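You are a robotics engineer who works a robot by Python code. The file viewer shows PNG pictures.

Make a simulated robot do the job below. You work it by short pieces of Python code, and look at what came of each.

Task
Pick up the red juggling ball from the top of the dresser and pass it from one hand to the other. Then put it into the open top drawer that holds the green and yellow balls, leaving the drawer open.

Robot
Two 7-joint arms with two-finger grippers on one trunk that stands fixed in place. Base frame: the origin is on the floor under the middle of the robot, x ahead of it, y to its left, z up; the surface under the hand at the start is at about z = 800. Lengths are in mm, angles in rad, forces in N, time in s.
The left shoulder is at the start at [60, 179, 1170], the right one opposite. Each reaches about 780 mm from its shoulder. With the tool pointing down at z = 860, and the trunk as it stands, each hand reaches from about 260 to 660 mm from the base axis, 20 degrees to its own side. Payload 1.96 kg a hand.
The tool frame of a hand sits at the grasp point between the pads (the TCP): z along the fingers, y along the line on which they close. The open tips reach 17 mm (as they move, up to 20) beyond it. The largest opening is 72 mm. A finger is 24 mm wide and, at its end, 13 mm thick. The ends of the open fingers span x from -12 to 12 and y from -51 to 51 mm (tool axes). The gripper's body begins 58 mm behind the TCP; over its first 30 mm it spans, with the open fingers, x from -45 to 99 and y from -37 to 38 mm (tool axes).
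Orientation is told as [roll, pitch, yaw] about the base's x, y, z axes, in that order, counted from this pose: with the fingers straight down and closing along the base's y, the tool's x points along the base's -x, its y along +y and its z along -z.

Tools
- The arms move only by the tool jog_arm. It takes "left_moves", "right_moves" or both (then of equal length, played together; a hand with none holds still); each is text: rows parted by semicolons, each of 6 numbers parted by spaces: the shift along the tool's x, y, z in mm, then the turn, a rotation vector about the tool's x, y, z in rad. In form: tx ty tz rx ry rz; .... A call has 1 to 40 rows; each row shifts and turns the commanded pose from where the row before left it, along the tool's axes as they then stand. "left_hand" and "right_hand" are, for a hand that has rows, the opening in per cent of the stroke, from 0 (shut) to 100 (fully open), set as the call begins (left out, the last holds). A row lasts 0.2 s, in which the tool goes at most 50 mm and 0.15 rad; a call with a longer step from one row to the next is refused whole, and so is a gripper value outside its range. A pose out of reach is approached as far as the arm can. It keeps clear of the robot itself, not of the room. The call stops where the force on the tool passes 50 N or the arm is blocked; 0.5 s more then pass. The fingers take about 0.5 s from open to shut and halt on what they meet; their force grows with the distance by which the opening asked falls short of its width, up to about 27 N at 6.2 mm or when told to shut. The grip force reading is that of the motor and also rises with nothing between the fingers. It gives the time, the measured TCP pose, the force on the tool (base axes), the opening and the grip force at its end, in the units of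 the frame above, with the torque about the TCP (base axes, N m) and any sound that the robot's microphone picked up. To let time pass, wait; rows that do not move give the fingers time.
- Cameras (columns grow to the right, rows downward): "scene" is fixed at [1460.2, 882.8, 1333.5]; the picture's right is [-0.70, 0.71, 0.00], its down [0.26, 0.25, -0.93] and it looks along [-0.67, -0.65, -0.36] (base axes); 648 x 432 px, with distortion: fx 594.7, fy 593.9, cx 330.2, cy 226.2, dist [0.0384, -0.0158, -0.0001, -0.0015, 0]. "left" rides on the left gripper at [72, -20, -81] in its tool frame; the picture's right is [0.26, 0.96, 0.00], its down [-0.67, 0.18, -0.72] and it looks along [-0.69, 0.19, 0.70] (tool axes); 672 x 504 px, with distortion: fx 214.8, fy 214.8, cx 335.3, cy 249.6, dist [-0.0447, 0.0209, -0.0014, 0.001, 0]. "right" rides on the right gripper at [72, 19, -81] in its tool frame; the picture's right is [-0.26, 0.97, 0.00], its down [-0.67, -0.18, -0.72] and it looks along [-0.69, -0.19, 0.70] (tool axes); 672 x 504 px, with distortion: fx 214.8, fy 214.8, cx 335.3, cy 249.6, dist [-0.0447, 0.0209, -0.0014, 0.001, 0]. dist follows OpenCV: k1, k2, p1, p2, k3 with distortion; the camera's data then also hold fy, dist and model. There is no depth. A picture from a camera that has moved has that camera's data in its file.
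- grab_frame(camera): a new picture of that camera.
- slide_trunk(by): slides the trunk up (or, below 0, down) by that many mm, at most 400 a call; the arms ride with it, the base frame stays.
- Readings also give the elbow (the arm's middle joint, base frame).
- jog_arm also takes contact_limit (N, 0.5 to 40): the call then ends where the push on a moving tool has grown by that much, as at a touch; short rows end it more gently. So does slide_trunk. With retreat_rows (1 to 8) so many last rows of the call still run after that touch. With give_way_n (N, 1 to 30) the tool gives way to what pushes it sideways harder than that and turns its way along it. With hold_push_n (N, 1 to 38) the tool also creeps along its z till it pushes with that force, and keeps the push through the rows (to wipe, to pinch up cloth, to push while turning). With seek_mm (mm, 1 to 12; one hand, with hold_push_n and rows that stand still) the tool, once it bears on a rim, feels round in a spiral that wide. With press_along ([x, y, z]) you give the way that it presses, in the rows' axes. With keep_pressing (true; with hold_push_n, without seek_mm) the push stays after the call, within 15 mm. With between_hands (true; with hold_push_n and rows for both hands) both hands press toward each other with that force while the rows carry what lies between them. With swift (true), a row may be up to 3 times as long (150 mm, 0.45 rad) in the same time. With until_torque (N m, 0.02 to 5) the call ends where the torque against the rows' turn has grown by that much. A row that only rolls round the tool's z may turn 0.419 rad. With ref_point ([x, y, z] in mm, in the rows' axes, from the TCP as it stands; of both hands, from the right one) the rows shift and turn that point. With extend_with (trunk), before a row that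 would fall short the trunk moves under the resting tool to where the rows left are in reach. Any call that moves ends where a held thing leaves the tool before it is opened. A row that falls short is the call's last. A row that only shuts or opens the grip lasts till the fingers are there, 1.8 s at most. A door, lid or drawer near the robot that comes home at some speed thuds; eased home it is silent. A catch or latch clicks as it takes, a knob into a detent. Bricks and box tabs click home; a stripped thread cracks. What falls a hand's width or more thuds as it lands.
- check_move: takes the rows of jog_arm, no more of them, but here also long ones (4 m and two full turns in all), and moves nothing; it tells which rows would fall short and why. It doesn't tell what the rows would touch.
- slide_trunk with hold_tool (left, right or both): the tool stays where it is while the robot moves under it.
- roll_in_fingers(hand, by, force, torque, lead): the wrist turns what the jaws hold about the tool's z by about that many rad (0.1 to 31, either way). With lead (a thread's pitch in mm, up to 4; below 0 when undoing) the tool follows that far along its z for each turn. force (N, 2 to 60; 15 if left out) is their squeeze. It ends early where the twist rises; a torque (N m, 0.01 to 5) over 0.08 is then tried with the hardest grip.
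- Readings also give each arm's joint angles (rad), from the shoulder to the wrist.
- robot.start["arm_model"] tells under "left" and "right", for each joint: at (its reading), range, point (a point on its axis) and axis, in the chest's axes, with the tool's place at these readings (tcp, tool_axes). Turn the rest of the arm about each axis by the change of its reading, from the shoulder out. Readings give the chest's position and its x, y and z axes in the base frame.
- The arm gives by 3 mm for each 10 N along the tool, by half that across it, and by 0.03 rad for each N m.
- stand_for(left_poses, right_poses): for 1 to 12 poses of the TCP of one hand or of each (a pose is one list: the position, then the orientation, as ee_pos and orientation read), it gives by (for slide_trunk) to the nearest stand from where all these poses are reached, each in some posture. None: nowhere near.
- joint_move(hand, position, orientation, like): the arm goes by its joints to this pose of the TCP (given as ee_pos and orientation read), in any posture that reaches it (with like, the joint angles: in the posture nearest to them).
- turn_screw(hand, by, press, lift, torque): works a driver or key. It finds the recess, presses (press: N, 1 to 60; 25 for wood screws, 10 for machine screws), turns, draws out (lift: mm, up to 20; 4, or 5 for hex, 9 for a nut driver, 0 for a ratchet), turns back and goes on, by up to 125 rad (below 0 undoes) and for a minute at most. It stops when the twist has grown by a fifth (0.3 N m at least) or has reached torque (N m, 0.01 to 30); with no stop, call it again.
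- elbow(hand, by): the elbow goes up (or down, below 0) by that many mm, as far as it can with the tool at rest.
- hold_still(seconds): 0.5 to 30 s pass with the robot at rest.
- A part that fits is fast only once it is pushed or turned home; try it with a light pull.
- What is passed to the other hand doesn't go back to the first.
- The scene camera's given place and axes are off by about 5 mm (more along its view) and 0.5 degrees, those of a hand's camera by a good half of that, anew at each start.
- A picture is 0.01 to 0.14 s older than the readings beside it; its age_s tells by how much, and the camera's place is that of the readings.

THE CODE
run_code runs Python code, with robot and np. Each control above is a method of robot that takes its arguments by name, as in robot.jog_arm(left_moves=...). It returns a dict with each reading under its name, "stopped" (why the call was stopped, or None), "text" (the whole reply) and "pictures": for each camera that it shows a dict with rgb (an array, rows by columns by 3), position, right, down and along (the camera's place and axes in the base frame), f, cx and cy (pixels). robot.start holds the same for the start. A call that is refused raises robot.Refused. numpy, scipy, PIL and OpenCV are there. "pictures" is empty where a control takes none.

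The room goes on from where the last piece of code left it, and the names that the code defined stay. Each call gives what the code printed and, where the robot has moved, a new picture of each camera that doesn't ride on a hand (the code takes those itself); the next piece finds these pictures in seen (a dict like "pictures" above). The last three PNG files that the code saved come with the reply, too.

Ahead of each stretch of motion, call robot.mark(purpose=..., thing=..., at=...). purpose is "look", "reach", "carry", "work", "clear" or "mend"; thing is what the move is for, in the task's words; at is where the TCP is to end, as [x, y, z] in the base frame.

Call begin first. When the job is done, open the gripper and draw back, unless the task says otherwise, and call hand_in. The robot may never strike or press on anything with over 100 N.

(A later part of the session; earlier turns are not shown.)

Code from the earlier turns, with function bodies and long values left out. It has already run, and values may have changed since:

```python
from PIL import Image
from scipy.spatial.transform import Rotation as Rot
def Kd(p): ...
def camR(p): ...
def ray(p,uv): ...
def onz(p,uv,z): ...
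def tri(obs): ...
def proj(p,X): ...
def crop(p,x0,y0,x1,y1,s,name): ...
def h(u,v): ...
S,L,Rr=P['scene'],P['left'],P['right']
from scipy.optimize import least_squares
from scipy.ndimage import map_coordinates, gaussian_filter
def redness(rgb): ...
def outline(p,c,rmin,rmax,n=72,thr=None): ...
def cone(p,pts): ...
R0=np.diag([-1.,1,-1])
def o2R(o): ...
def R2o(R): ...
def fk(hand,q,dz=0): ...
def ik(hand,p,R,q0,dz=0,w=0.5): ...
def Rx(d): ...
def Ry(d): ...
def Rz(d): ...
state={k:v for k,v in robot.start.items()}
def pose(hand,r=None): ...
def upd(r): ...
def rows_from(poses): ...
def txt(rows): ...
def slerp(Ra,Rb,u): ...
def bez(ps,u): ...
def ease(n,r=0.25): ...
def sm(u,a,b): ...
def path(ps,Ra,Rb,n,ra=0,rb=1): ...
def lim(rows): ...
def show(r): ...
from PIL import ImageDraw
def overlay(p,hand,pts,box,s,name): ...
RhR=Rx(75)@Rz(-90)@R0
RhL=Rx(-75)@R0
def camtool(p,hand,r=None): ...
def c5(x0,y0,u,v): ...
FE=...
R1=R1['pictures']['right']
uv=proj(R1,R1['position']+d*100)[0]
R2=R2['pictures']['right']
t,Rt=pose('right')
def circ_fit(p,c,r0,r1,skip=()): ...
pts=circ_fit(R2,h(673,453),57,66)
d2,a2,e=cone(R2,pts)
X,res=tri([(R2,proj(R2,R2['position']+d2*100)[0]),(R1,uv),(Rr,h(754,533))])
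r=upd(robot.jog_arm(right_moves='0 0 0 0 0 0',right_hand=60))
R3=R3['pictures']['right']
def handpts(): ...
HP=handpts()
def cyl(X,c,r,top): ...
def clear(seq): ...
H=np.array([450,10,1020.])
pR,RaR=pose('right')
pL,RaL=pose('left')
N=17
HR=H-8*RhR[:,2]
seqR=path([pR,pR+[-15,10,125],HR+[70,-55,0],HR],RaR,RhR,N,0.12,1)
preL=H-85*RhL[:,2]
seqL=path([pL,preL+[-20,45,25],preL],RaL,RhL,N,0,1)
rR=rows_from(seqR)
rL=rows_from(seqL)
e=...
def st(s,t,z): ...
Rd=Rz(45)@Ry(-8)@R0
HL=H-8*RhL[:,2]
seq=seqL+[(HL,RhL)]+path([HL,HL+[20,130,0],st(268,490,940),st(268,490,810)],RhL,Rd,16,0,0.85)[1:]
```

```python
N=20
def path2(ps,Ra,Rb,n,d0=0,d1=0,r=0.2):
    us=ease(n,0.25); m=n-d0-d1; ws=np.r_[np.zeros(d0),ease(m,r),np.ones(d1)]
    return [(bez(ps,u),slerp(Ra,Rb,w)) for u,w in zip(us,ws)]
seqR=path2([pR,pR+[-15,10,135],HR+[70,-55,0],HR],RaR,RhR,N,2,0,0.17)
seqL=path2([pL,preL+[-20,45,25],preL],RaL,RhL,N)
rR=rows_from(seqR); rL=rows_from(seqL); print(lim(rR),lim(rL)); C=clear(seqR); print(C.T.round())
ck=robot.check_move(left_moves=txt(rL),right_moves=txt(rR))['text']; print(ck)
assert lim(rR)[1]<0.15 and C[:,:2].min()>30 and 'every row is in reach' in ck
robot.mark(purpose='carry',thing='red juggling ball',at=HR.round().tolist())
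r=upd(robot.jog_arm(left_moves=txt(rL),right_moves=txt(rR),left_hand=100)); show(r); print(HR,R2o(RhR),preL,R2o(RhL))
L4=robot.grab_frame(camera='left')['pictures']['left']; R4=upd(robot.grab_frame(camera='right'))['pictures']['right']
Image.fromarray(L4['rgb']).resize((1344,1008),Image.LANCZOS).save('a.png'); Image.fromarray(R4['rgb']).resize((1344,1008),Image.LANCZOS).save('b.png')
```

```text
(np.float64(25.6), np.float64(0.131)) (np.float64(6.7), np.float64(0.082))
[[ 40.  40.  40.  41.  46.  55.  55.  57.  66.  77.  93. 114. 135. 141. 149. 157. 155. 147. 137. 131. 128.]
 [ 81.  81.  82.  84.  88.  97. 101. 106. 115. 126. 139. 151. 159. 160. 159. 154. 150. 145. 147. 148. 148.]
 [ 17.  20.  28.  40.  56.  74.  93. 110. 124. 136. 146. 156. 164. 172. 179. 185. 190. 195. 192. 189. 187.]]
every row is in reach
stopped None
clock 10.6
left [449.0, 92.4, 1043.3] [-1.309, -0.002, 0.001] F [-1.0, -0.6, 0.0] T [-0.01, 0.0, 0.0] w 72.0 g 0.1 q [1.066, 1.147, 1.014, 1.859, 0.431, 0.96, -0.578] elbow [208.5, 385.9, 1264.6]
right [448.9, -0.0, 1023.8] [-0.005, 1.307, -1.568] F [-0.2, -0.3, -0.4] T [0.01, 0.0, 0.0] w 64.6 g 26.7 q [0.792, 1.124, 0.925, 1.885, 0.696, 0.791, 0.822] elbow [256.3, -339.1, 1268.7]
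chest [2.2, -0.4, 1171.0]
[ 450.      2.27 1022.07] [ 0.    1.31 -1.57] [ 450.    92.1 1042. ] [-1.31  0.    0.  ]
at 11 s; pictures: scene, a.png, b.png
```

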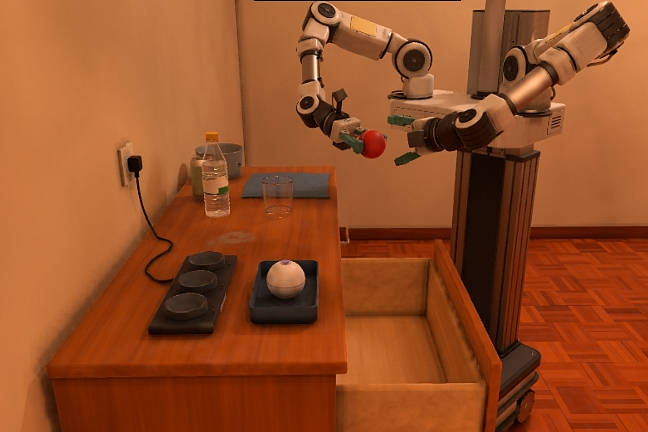

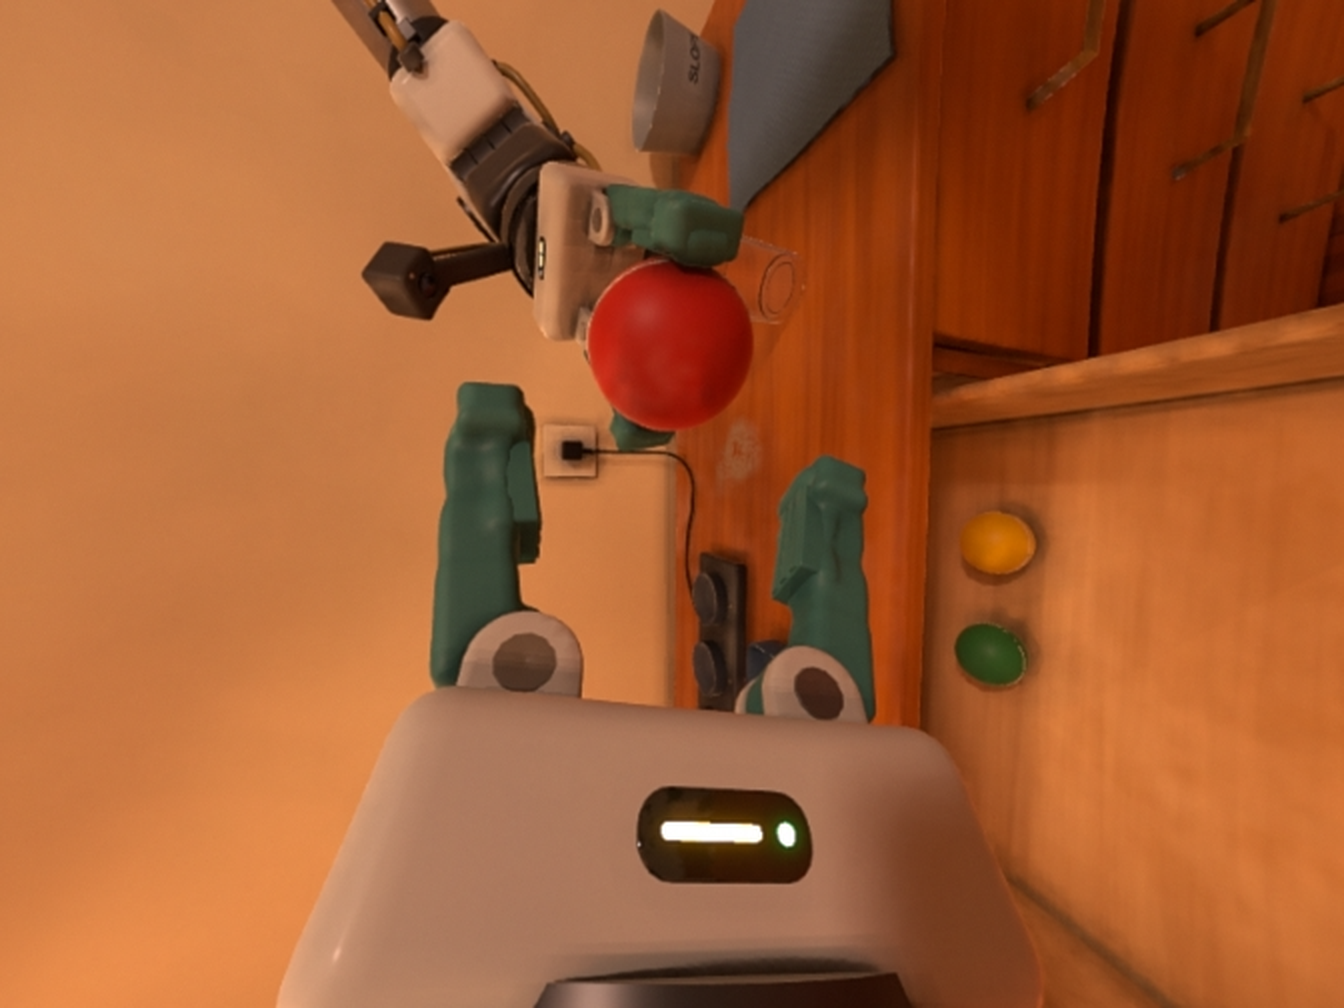

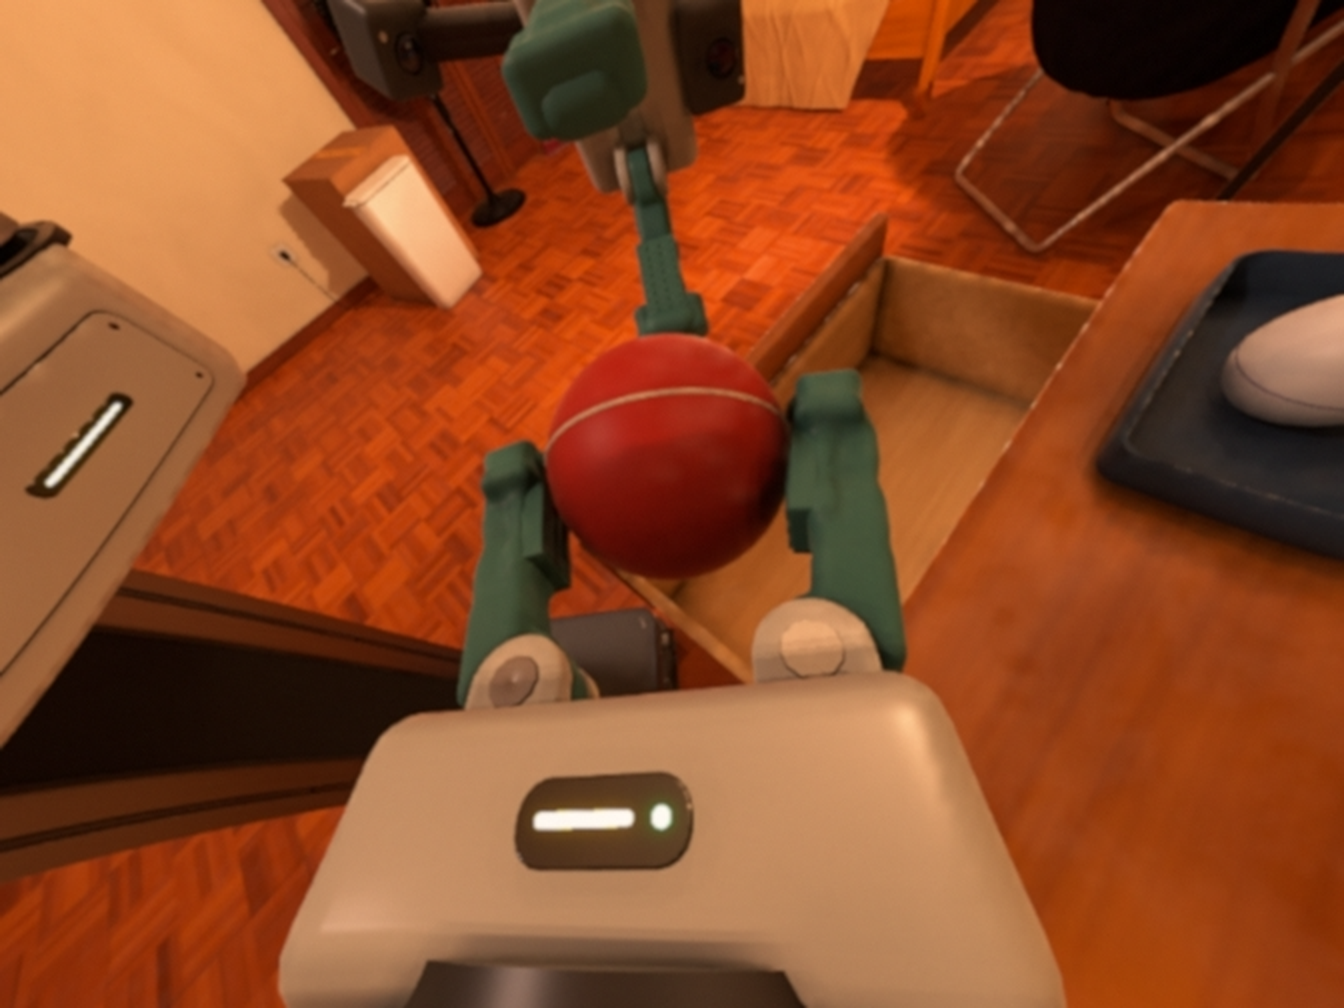

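```python
pR,RaR=pose('right'); pL,RaL=pose('left')
pts=circ_fit(L4,h(670,346),37,46); dL,aL,e=cone(L4,pts); print(aL,e)
pts2=circ_fit(R4,h(668,455),57,66); dR,aR,e=cone(R4,pts2); print(aR,e)
X,res=tri([(L4,proj(L4,L4['position']+dL*100)[0]),(R4,proj(R4,R4['position']+dR*100)[0])])
print(X,res,'D',2*np.linalg.norm(X-L4['position'])*np.sin(aL),2*np.linalg.norm(X-R4['position'])*np.sin(aR),'inL',RaL.T@(X-pL),'inR',RaR.T@(X-pR))
for D in (64,65,66):
    XL=L4['position']+dL*D/2/np.sin(aL); XR=R4['position']+dR*D/2/np.sin(aR)
    print(D,'L cam: inL',RaL.T@(XL-pL),'inR',RaR.T@(XL-pR),' R cam: inL',RaL.T@(XR-pL),'inR',RaR.T@(XR-pR))
print('nominal',RaL.T@(pR+8*RaR[:,2]-pL))
im=Image.fromarray(L4['rgb'][115:235,275:395]).resize((960,960),Image.BICUBIC); dr=ImageDraw.Draw(im)
for q in pts:
    u,v=(q[0]+.5-275)*8,(q[1]+.5-115)*8; dr.ellipse([u-2,v-2,u+2,v+2],outline=(0,255,255))
im.save('a.png')
for nm,q0,q1 in (('yellow',(543,345),(998,543)),('green',(594,408),(991,654))):
    X_,res=tri([(L,h(*q0)),(L4,h(*q1))]); print(nm,X_,res)
print('floor corner',tri([(L,h(806,440)),(R4,h(871,352)),(Rr,h(1272,298))]))
print('wall corner',tri([(S,h(968,768)),(R4,h(886,257))]))
print('panel corner',tri([(S,h(992,724)),(R4,h(882,213))]))
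```

```text
0.17593432955277752 0.849910515595163
0.2779954907392688 1.254513302334586
[ 451.62   10.81 1021.16] [4.6, 4.6] D 63.62743629074056 64.4877734749986 inL [-2.49  0.27 84.54] inR [ 0.27  2.8  11.1 ]
64 L cam: inL [-7.11  0.48 83.56] inR [ 0.59  7.43 12.02]  R cam: inL [ 1.53 -0.54 86.82] inR [-0.18 -1.24  8.76]
65 L cam: inL [-8.33  0.8  86.12] inR [-0.97  8.64  9.96]  R cam: inL [ 1.87  1.14 86.18] inR [-1.31 -1.56 10.15]
66 L cam: inL [-9.56  1.13 88.68] inR [-2.54  9.85  7.9 ]  R cam: inL [ 2.2   2.81 85.54] inR [-2.44 -1.88 11.55]
nominal [ 0.29 -1.07 87.38]
yellow [646.63  -6.47 565.72] [0.9, 0.9]
green [744.17  82.94 557.81] [0.2, 0.2]
floor corner (array([682.01, 441.06, 591.05]), [7.0, 2.8, 4.2])
wall corner (array([685.5 , 475.34, 725.35]), [6.5, 6.5])
panel corner (array([679.53, 491.29, 773.84]), [4.5, 4.5])
at 11 s; pictures: a.png
```

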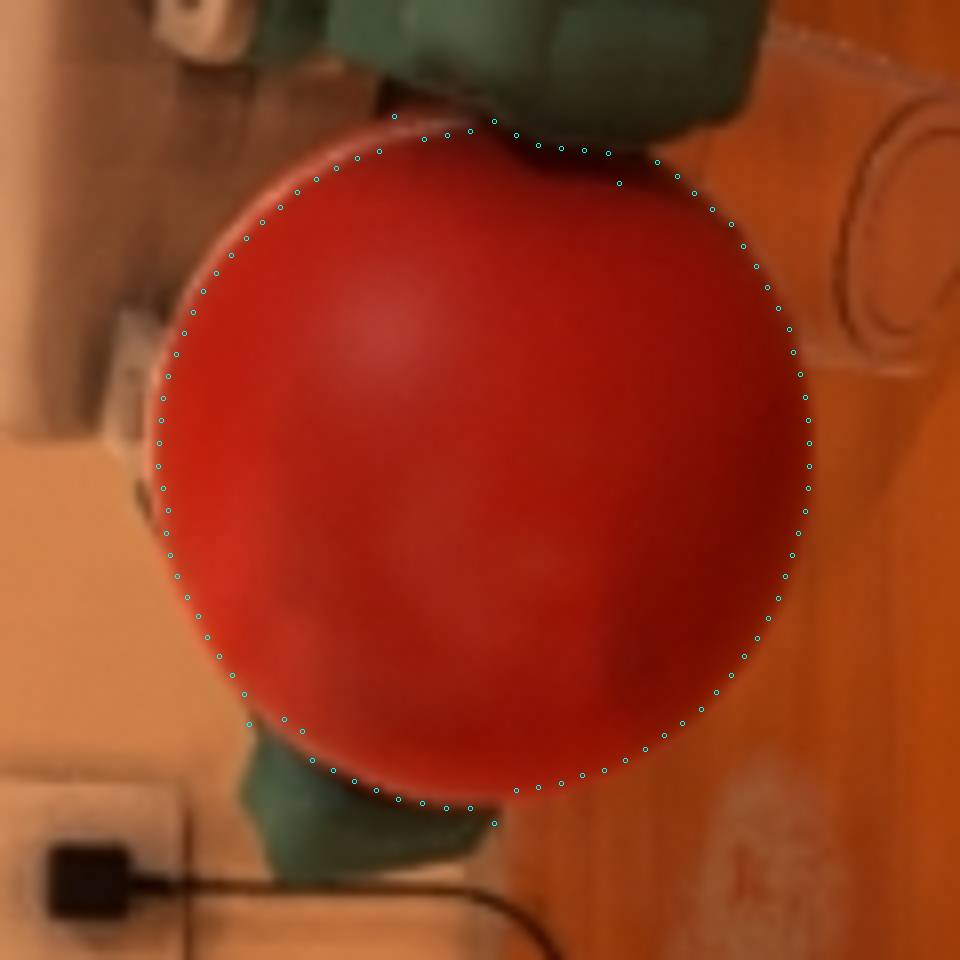

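```python
def overlay2(p,W,box,s,name):
    x0,y0,x1,y1=box; im=Image.fromarray(np.clip(255*(p['rgb'][y0:y1,x0:x1]/255.)**0.7,0,255).astype(np.uint8)).resize(((x1-x0)*s,(y1-y0)*s),Image.BICUBIC); d=ImageDraw.Draw(im)
    for i,q in enumerate(W):
        u,v=proj(p,q)[0]; u=(u+.5-x0)*s; v=(v+.5-y0)*s
        d.ellipse([u-3,v-3,u+3,v+3],outline=(0,255,255)); d.text((u+4,v-4),str(i),fill=(255,255,0))
    im.save(name)
FP=[(x,sg*y,z) for sg in(-1,1) for x,y,z in [(12,39,7),(12,51,6),(-12,39,7),(-12,51,6),(0,44,17),(9.6,23.5,-54),(-9.6,23.5,-54)]]
WL=[pL+RaL@np.array(q) for q in FP]+[L4['position']]
FPr=[(x,np.sign(y)*(abs(y)-(4.2 if z>0 else 0)),z+(1 if z>0 else 0)) for x,y,z in FP]
WR=[pR+RaR@np.array(q) for q in FPr]+[R4['position']]
overlay2(R4,WL,(160,0,400,190),5,'a.png'); overlay2(L4,WR,(170,70,390,240),6,'b.png')
S4=robot.grab_frame(camera='scene')['pictures']['scene']
overlay2(S4,WL+WR+[pR+8*RaR[:,2]],(320,80,450,180),10,'c.png')
```

```text
at 11 s; pictures: a.png, b.png, c.png
```

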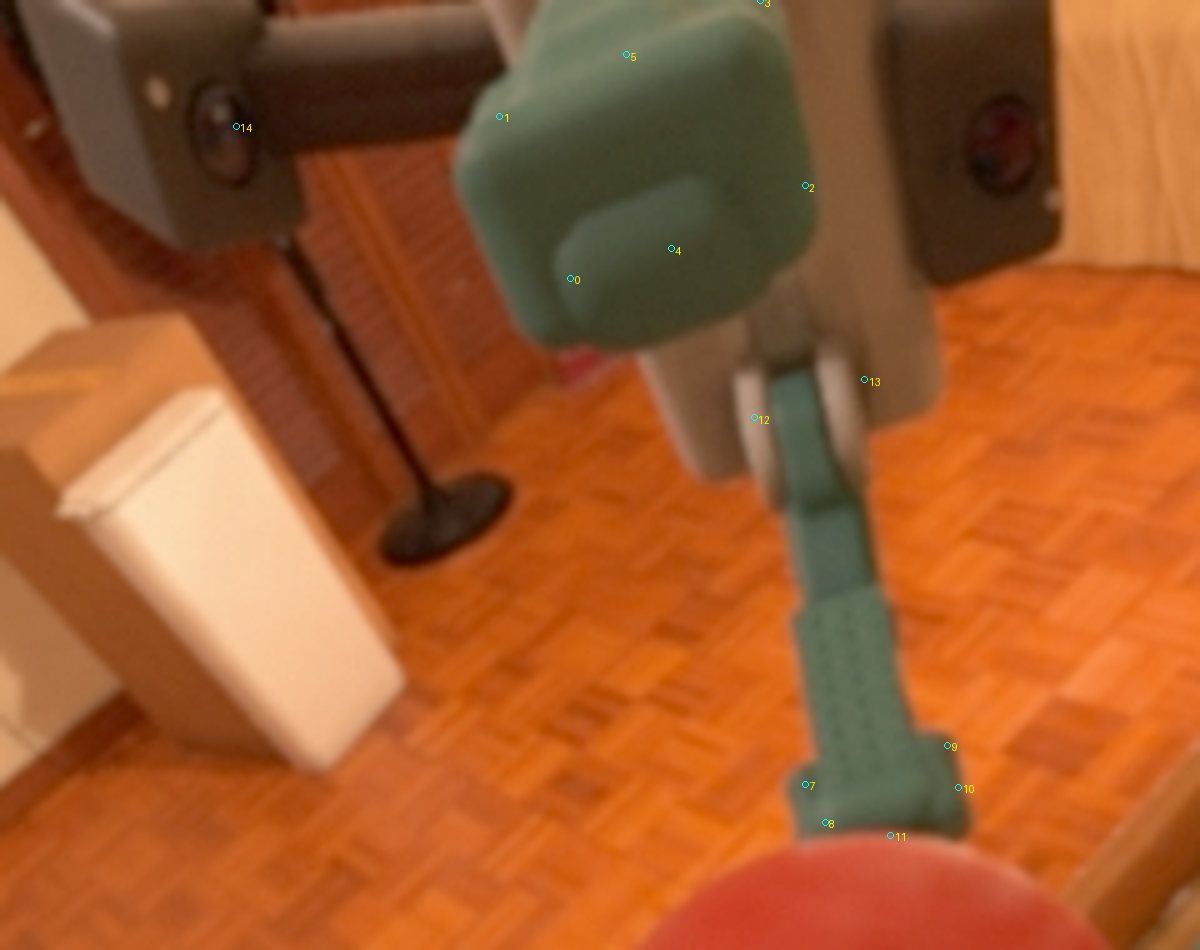

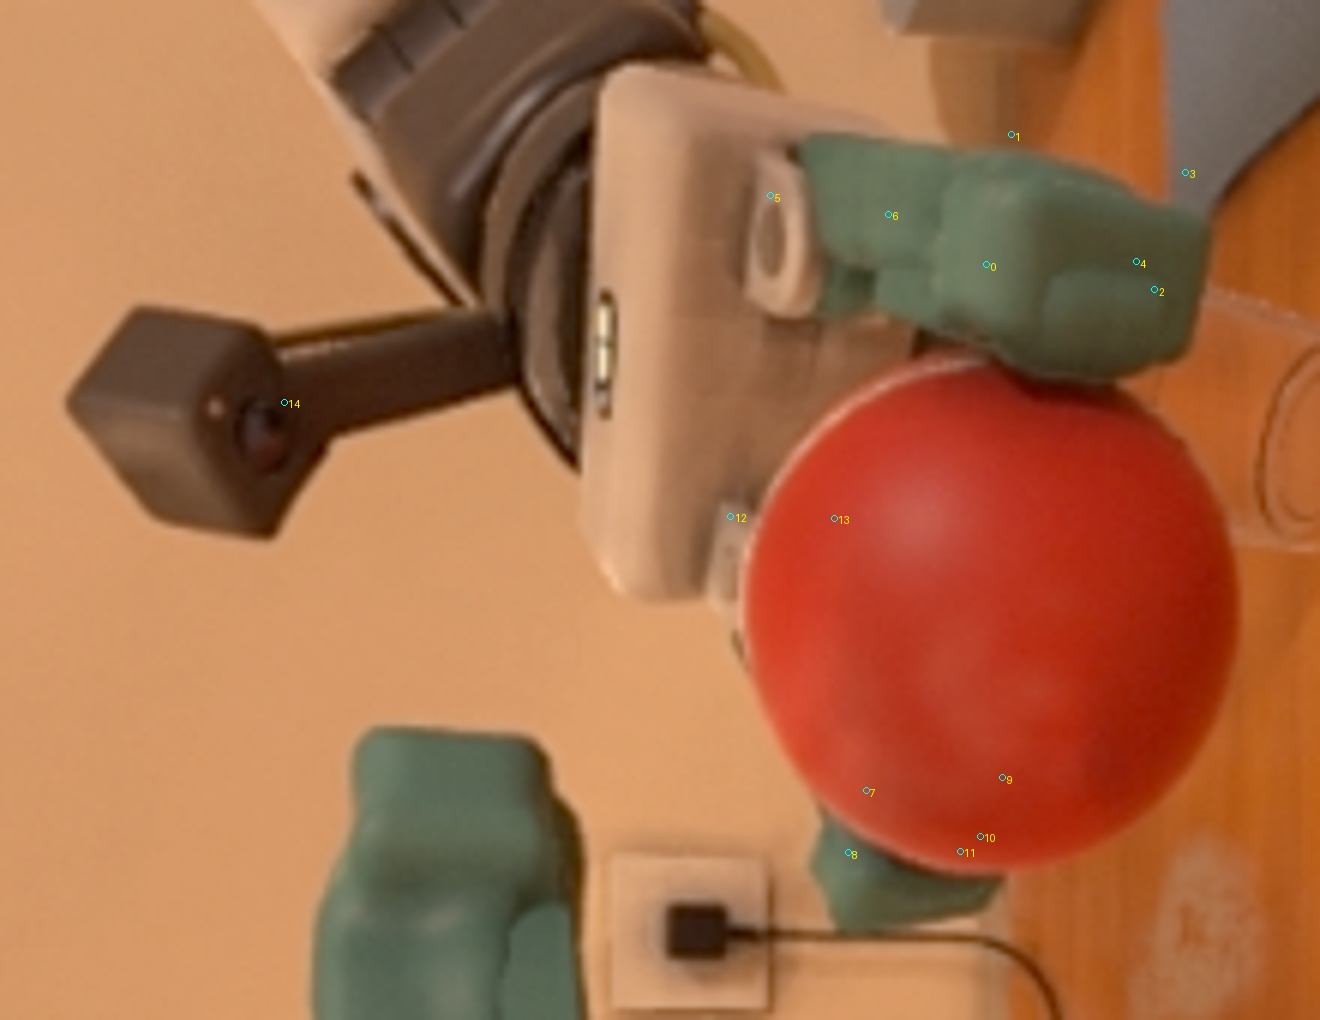

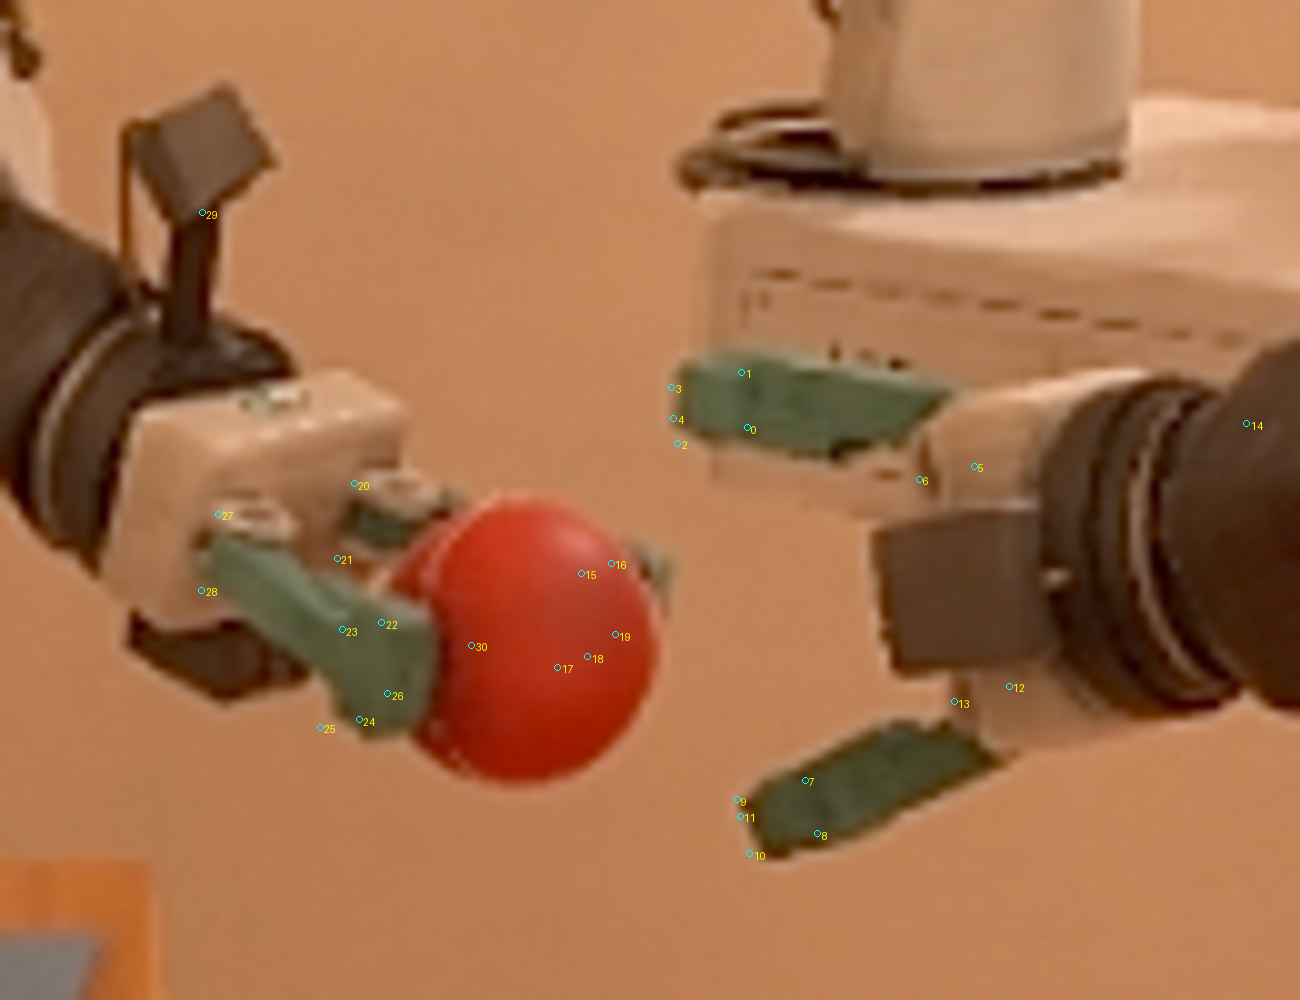

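```python
def c6(u,v): return (170+u/6-.5,70+v/6-.5)
mp=[c6(*q) for q in [(742,600),(1240,605),(1000,873),(790,460),(880,380),(1185,445),(1190,775),(1110,843),(800,775),(760,700),(1225,520),(1228,690)]]
dL,aL,e=cone(L4,np.array(mp)); print(aL,e)
crop(R4,265,155,405,300,7,'a.png')
for D in (63,64,65):
    XL=L4['position']+dL*D/2/np.sin(aL); print(D,RaL.T@(XL-pL))
# joint fit: camera mount errors + relative hand offset
CL=camtool(L4,'left'); CR=camtool(R4,'right')
def pert(C,x):
    q=dict(C); Rm=Rot.from_rotvec(x[3:6]).as_matrix(); q['position']=C['position']+x[:3]
    for k in('right','down','along'): q[k]=Rm@C[k]
    return q
def conept(C,d,Cw): # pixel of a cone axis
    return proj(Cw,Cw['position']+d*100)[0]
uL=conept(CL,dL,L4); uR=conept(CR,dR,R4)
def f(x):
    cl=pert(CL,x[0:6]); cr=pert(CR,x[6:12]); dl=x[12:15]; rot=Rot.from_rotvec(x[15:18]).as_matrix(); b=x[18:21]; D=x[21]; F=x[22:34].reshape(4,3); cs=pert(S4,x[34:40])
    R2W=lambda q:pR+dl+rot@RaR@np.array(q); L2W=lambda q:pL+RaL@np.array(q)
    R2L=lambda q:RaL.T@(R2W(q)-pL); L2R=lambda q:(rot@RaR).T@(L2W(q)-pR-dl)
    r=[x[0:3]/1.8,x[3:6]/0.004,x[6:9]/1.8,x[9:12]/0.004,dl/6,x[15:18]/0.012,x[34:37]/5,x[37:40]/0.008,[b[1]/0.3]]
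    for i,k in enumerate(FE):
        for c,C,x0 in (('L',cl,200),('R',cr,210)):
            ob=[c5(x0,170,*q) for q in FE[k][c]]; X=F[i]
            r.append((proj(C,[[X[0],-X[1],X[2]],X])-ob).ravel()/(2 if k=='pad' else 0.8))
    r.append([(F[0,0]-12)/1,(F[1,0]-12)/1,(F[1,1]-51)/0.8])
    r.append((proj(cl,R2L(b))[0]-uL)/0.5); r.append((proj(cr,b)[0]-uR)/0.5)
    r.append([(np.arcsin(D/2/np.linalg.norm(R2L(b)-cl['position']))-aL)/0.002,(np.arcsin(D/2/np.linalg.norm(b-cr['position']))-0.2795)/0.002,(D-64)/1.0])
    disc=F[2]
    r.append((proj(cl,R2L(disc*[1,-1,1]))[0]-c6(772,237))/1); r.append((proj(cl,R2L(cr['position']))[0]-c6(262,433))/2.5)
    r.append((proj(cr,L2R(cl['position']))[0]-c5(160,0,222,133))/2.5)
    r.append([(proj(cr,L2R([0,39,7]))[0,0]-c5(160,0,875,775)[0])/1])
    r.append((proj(cr,L2R([0,-43,17]))[0]-c5(160,0,650,255))/5)
    c10=lambda u,v:(320+u/10-.5,80+v/10-.5)
    r.append((proj(cs,R2W(b))[0]-c10(515,641))/0.4); r.append((proj(cs,R2W(disc))[0]-c10(250,520))/0.6); r.append((proj(cs,R2W(disc*[1,-1,1]))[0]-c10(395,487))/0.6)
    r.append((proj(cs,L2W([0,-44,17]))[0]-c10(684,405))/0.8); r.append((proj(cs,L2W([0,44,17]))[0]-c10(750,810))/0.8)
    f.ball=R2L(b)
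    return np.concatenate([np.ravel(q) for q in r])
x0=np.r_[np.zeros(18),0,0,8,64,13,39,7,12,51,7,9.6,23.5,-54,9,27,-27,np.zeros(6)]
s=least_squares(f,x0,x_scale='jac'); x=s.x; f(x)
print('camL',x[:3],x[3:6]*57.3,'camR',x[6:9],x[9:12]*57.3,'dl',x[12:15],x[15:18]*57.3,'b',x[18:21],'D',x[21]); print(x[22:34].reshape(4,3)); print('ball in L',f.ball,'cost',2*s.cost,len(s.fun)-len(x))
```

```text
0.18025799929101896 0.21368735336911818
63 [-3.55 -0.5  77.43]
64 [-4.74 -0.18 79.94]
65 [-5.92  0.14 82.44]
camL [1.91 1.09 1.29] [-0.12  0.16 -0.19] camR [-1.44  0.63  0.83] [ 0.1  -0.05 -0.02] dl [1.05 8.71 0.75] [-0.12 -0.73  0.58] b [-0.54 -0.15  8.29] D 63.3269939718922
[[ 12.64  40.03  10.54]
 [ 12.03  52.08   8.16]
 [  8.17  24.15 -51.91]
 [  7.74  27.74 -24.59]]
ball in L [-0.57  1.1  78.81] cost 33.94711699957858 46
at 11 s; pictures: a.png
```

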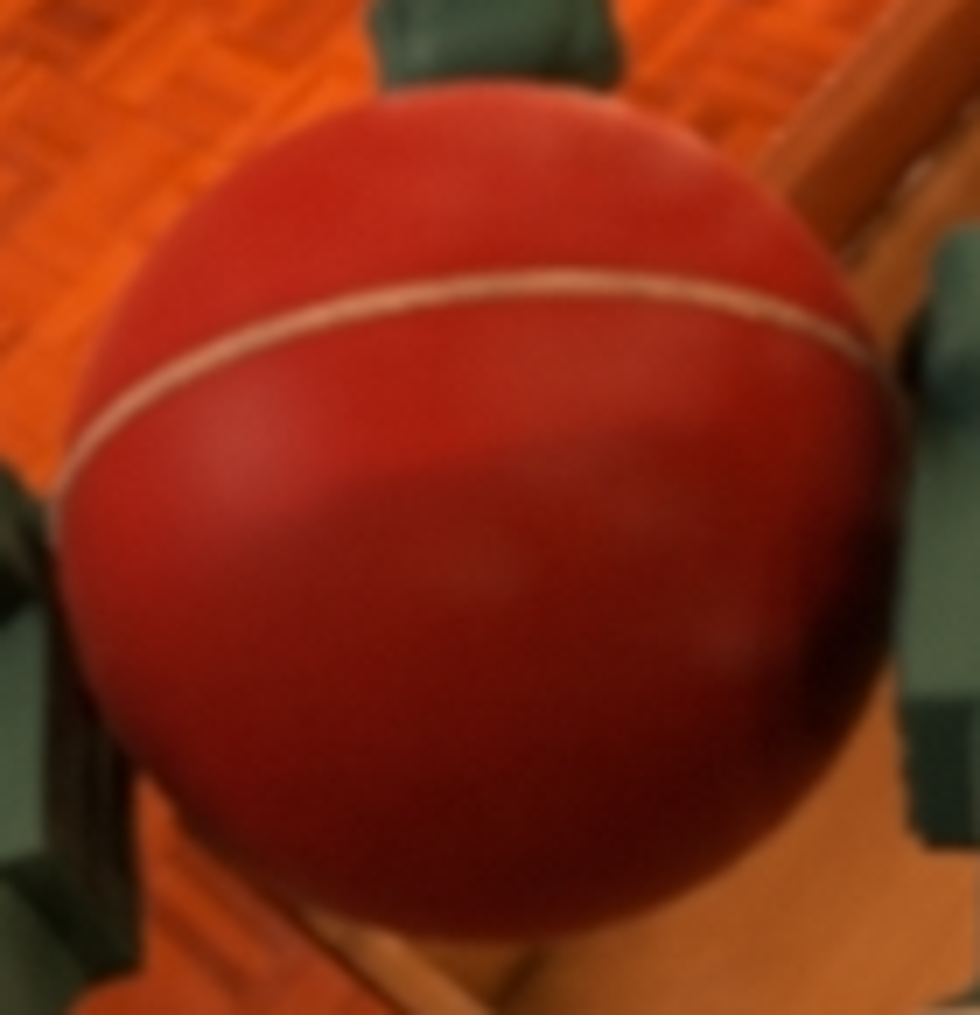

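```python
rows='-0.3 0.6 14 0 0 0; -0.3 0.5 22 0 0 0; 0 0 19 0 0 0; 0 0 11 0 0 0; 0 0 5 0 0 0'
ck=robot.check_move(left_moves=rows)['text']; print(ck); assert 'every row' in ck
tgt=pL+RaL@np.array([-0.6,1.1,71])
robot.mark(purpose='reach',thing='red juggling ball',at=tgt.round().tolist())
r=upd(robot.jog_arm(left_moves=rows)); show(r); print(tgt)
L5=robot.grab_frame(camera='left')['pictures']['left']; R5=upd(robot.grab_frame(camera='right'))['pictures']['right']
Image.fromarray(L5['rgb']).resize((1344,1008),Image.LANCZOS).save('a.png'); Image.fromarray(R5['rgb']).resize((1344,1008),Image.LANCZOS).save('b.png')
```

```text
every row is in reach
stopped None
clock 11.9
left [449.1, 24.0, 1024.3] [-1.311, -0.002, -0.001] F [0.0, -0.5, 0.2] T [0.0, -0.02, 0.01] w 72.0 g 0.1 q [0.93, 1.229, 1.028, 1.887, 0.463, 0.775, -0.604] elbow [237.7, 370.3, 1245.6]
right [449.0, -0.3, 1023.7] [-0.005, 1.307, -1.568] F [0.7, 0.1, -0.6] T [-0.01, 0.01, 0.01] w 64.6 g 26.7 q [0.792, 1.124, 0.927, 1.887, 0.696, 0.791, 0.822] elbow [256.3, -339.1, 1268.7]
chest [2.4, -0.6, 1171.0]
[ 449.71   24.1  1023.86]
at 12 s; pictures: scene, a.png, b.png
```

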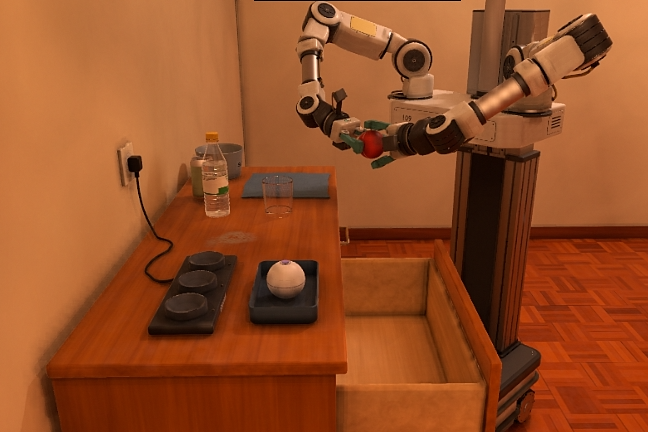

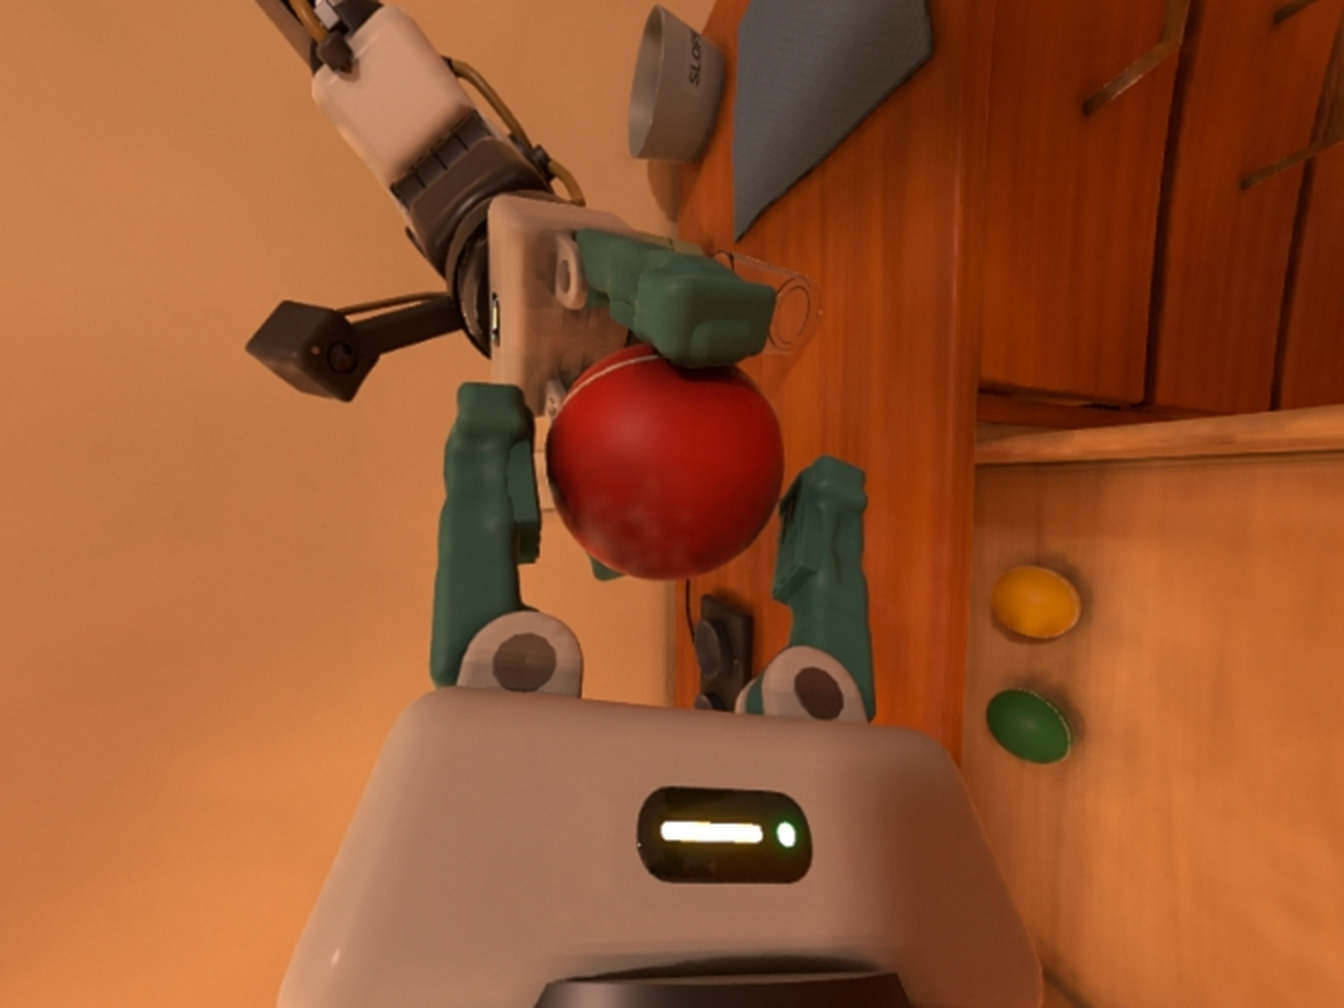

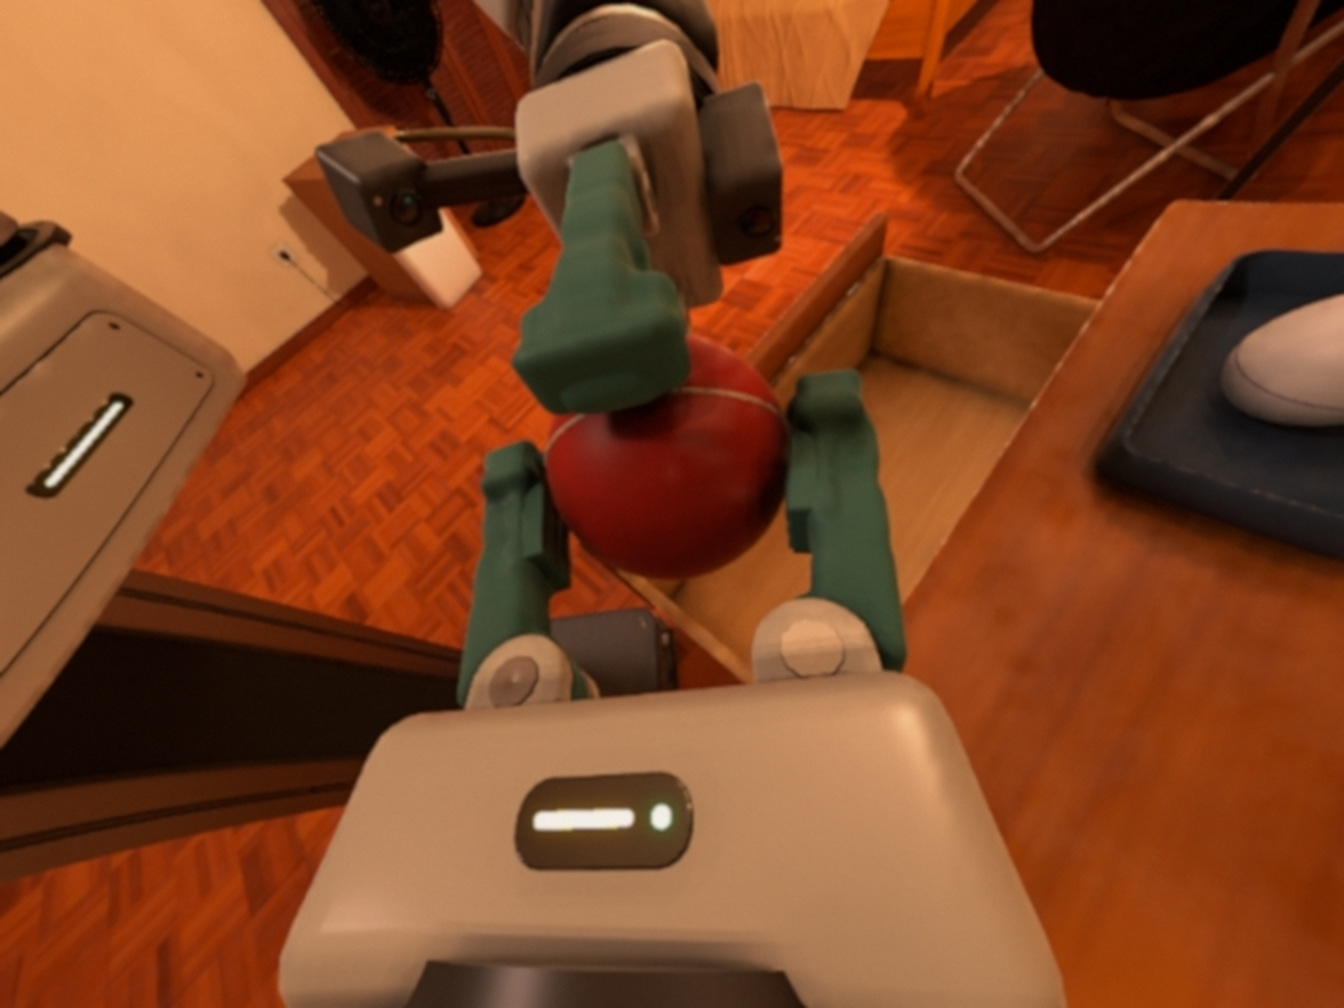

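```python
cl=pert(CL,x[0:6]); cr=pert(CR,x[6:12]); Dball=x[21]
pts=circ_fit(L5,h(665,461),55,64,skip=[(200,310),(110,130)])
clp=dict(cl)
d5,a5,e=cone(cl,pts); print(a5,e,cl['position']+d5*Dball/2/np.sin(a5))
pts2=circ_fit(R4,h(668,455),57,66,skip=[(150,210),(0,40),(320,360)]); d6,a6,e=cone(cr,pts2); print(a6,e,cr['position']+d6*Dball/2/np.sin(a6))
im=Image.fromarray(L5['rgb'][160:300,265:405]).resize((980,980),Image.BICUBIC); dr=ImageDraw.Draw(im)
for q in pts:
    u,v=(q[0]+.5-265)*7,(q[1]+.5-160)*7; dr.ellipse([u-2,v-2,u+2,v+2],outline=(0,255,255))
im.save('a.png')
```

```text
0.26792412741033095 0.76788096347805 [-2.37 -0.1  11.74]
0.27820088853608615 1.1694399308611707 [-0.9  -0.3   8.53]
at 12 s; pictures: a.png
```

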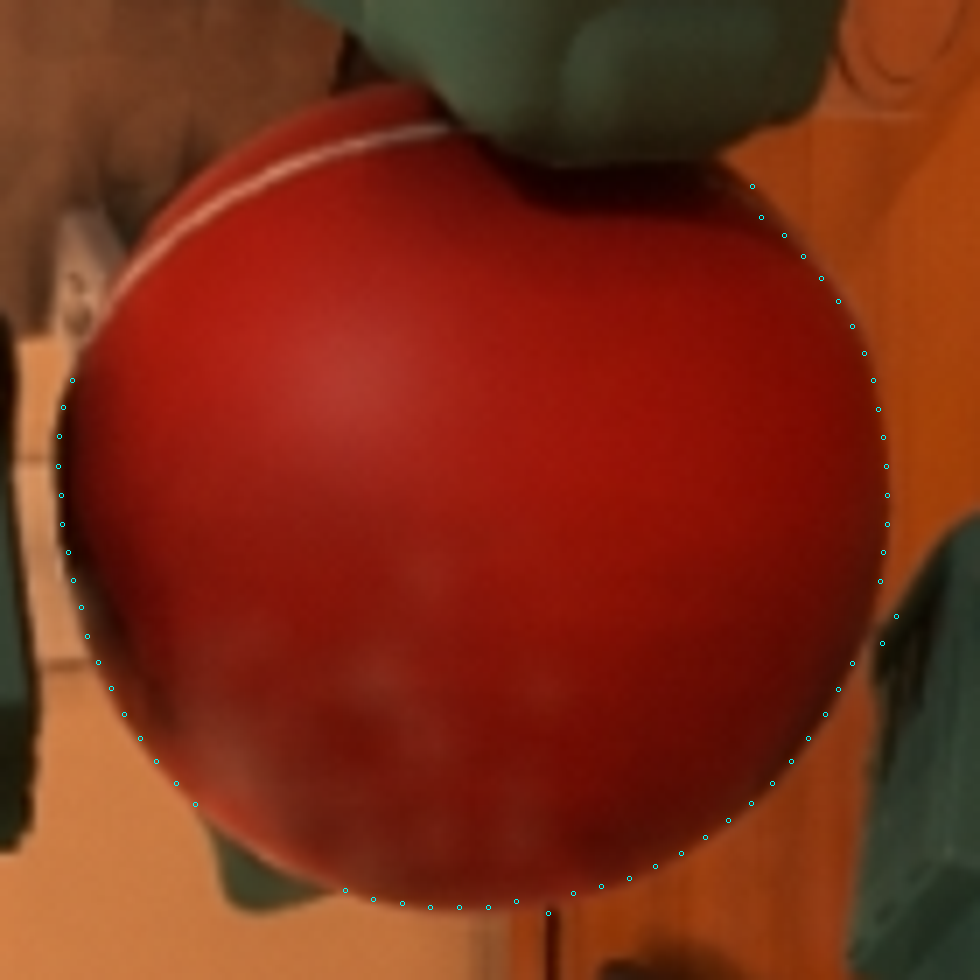

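```python
r=upd(robot.jog_arm(left_moves='0 0 0 0 0 0',left_hand=60)); show(r)
L6=robot.grab_frame(camera='left')['pictures']['left']; R6=upd(robot.grab_frame(camera='right'))['pictures']['right']
Image.fromarray(np.hstack([L6['rgb'],R6['rgb']])).save('a.png')
```

```text
stopped None
clock 12.7
left [448.8, 24.2, 1024.8] [-1.311, -0.002, -0.001] F [0.5, -0.6, 1.1] T [-0.02, 0.0, -0.01] w 65.0 g 26.9 q [0.932, 1.227, 1.028, 1.888, 0.464, 0.775, -0.604] elbow [237.7, 370.3, 1245.6]
right [448.9, -0.2, 1023.5] [-0.005, 1.307, -1.568] F [-0.7, 0.4, -3.4] T [-0.03, -0.01, 0.0] w 64.6 g 26.9 q [0.792, 1.124, 0.925, 1.885, 0.696, 0.791, 0.822] elbow [256.3, -339.1, 1268.7]
chest [2.3, -0.6, 1171.0]
at 13 s; pictures: scene, a.png
```

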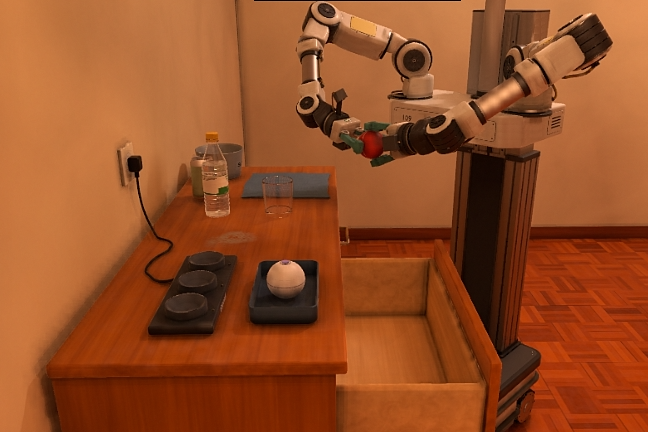

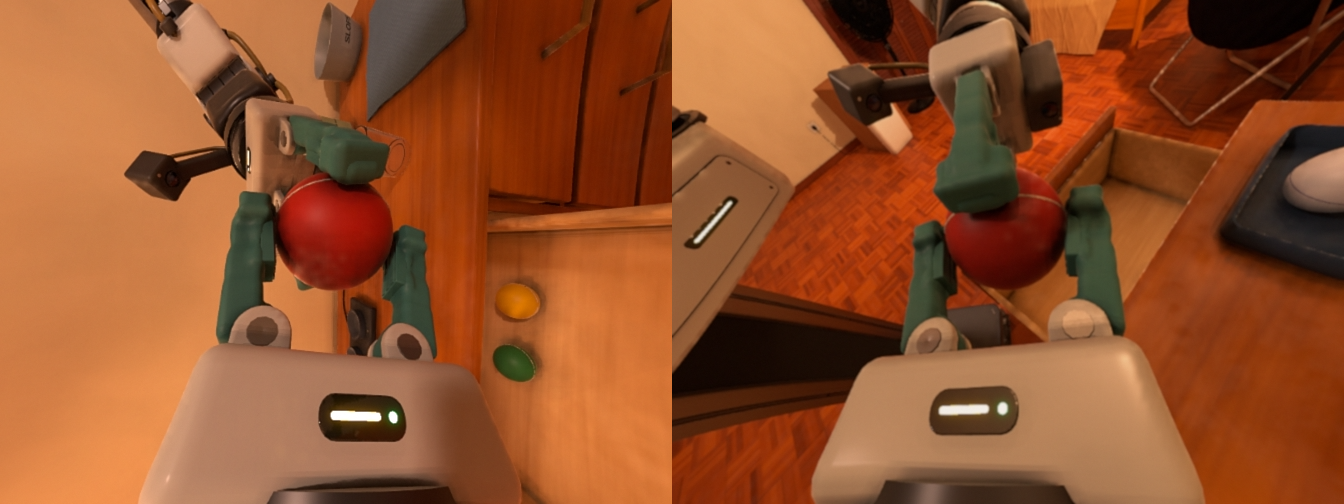

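```python
crop(L4,440,120,672,504,3,'a.png'); crop(R4,360,80,620,350,4,'b.png'); crop(Rr,400,0,672,290,4,'c.png')
def generic_cone(p,c,r0,r1):
    pts=circ_fit(p,c,r0,r1); return cone(p,pts)
for nm,obs in (('yellow',[(L,h(543,345),9,15),(L4,h(998,543),13,22),(L5,h(1036,601),14,26)]),('green',[(L,h(594,408),7,13),(L4,h(991,654),12,22),(L5,h(1029,725),13,27)])):
    for p,c,r0,r1 in obs:
        d,a,e=generic_cone(p,c,r0,r1); print(nm,round(a,4),round(e,2),'if D=63.3',p['position']+d*31.65/np.sin(a))
```

```text
yellow 0.0429 0.44 if D=63.3 [663.24 -12.82 539.44]
yellow 0.052 1.49 if D=63.3 [649.26  -9.71 567.3 ]
yellow 0.0579 1.22 if D=63.3 [636.69   0.71 591.01]
green 0.0432 0.49 if D=63.3 [731.02  83.29 577.71]
green 0.051 0.91 if D=63.3 [731.61  84.15 579.84]
green 0.0523 0.45 if D=63.3 [734.32  87.67 573.72]
at 13 s; pictures: a.png, b.png, c.png
```

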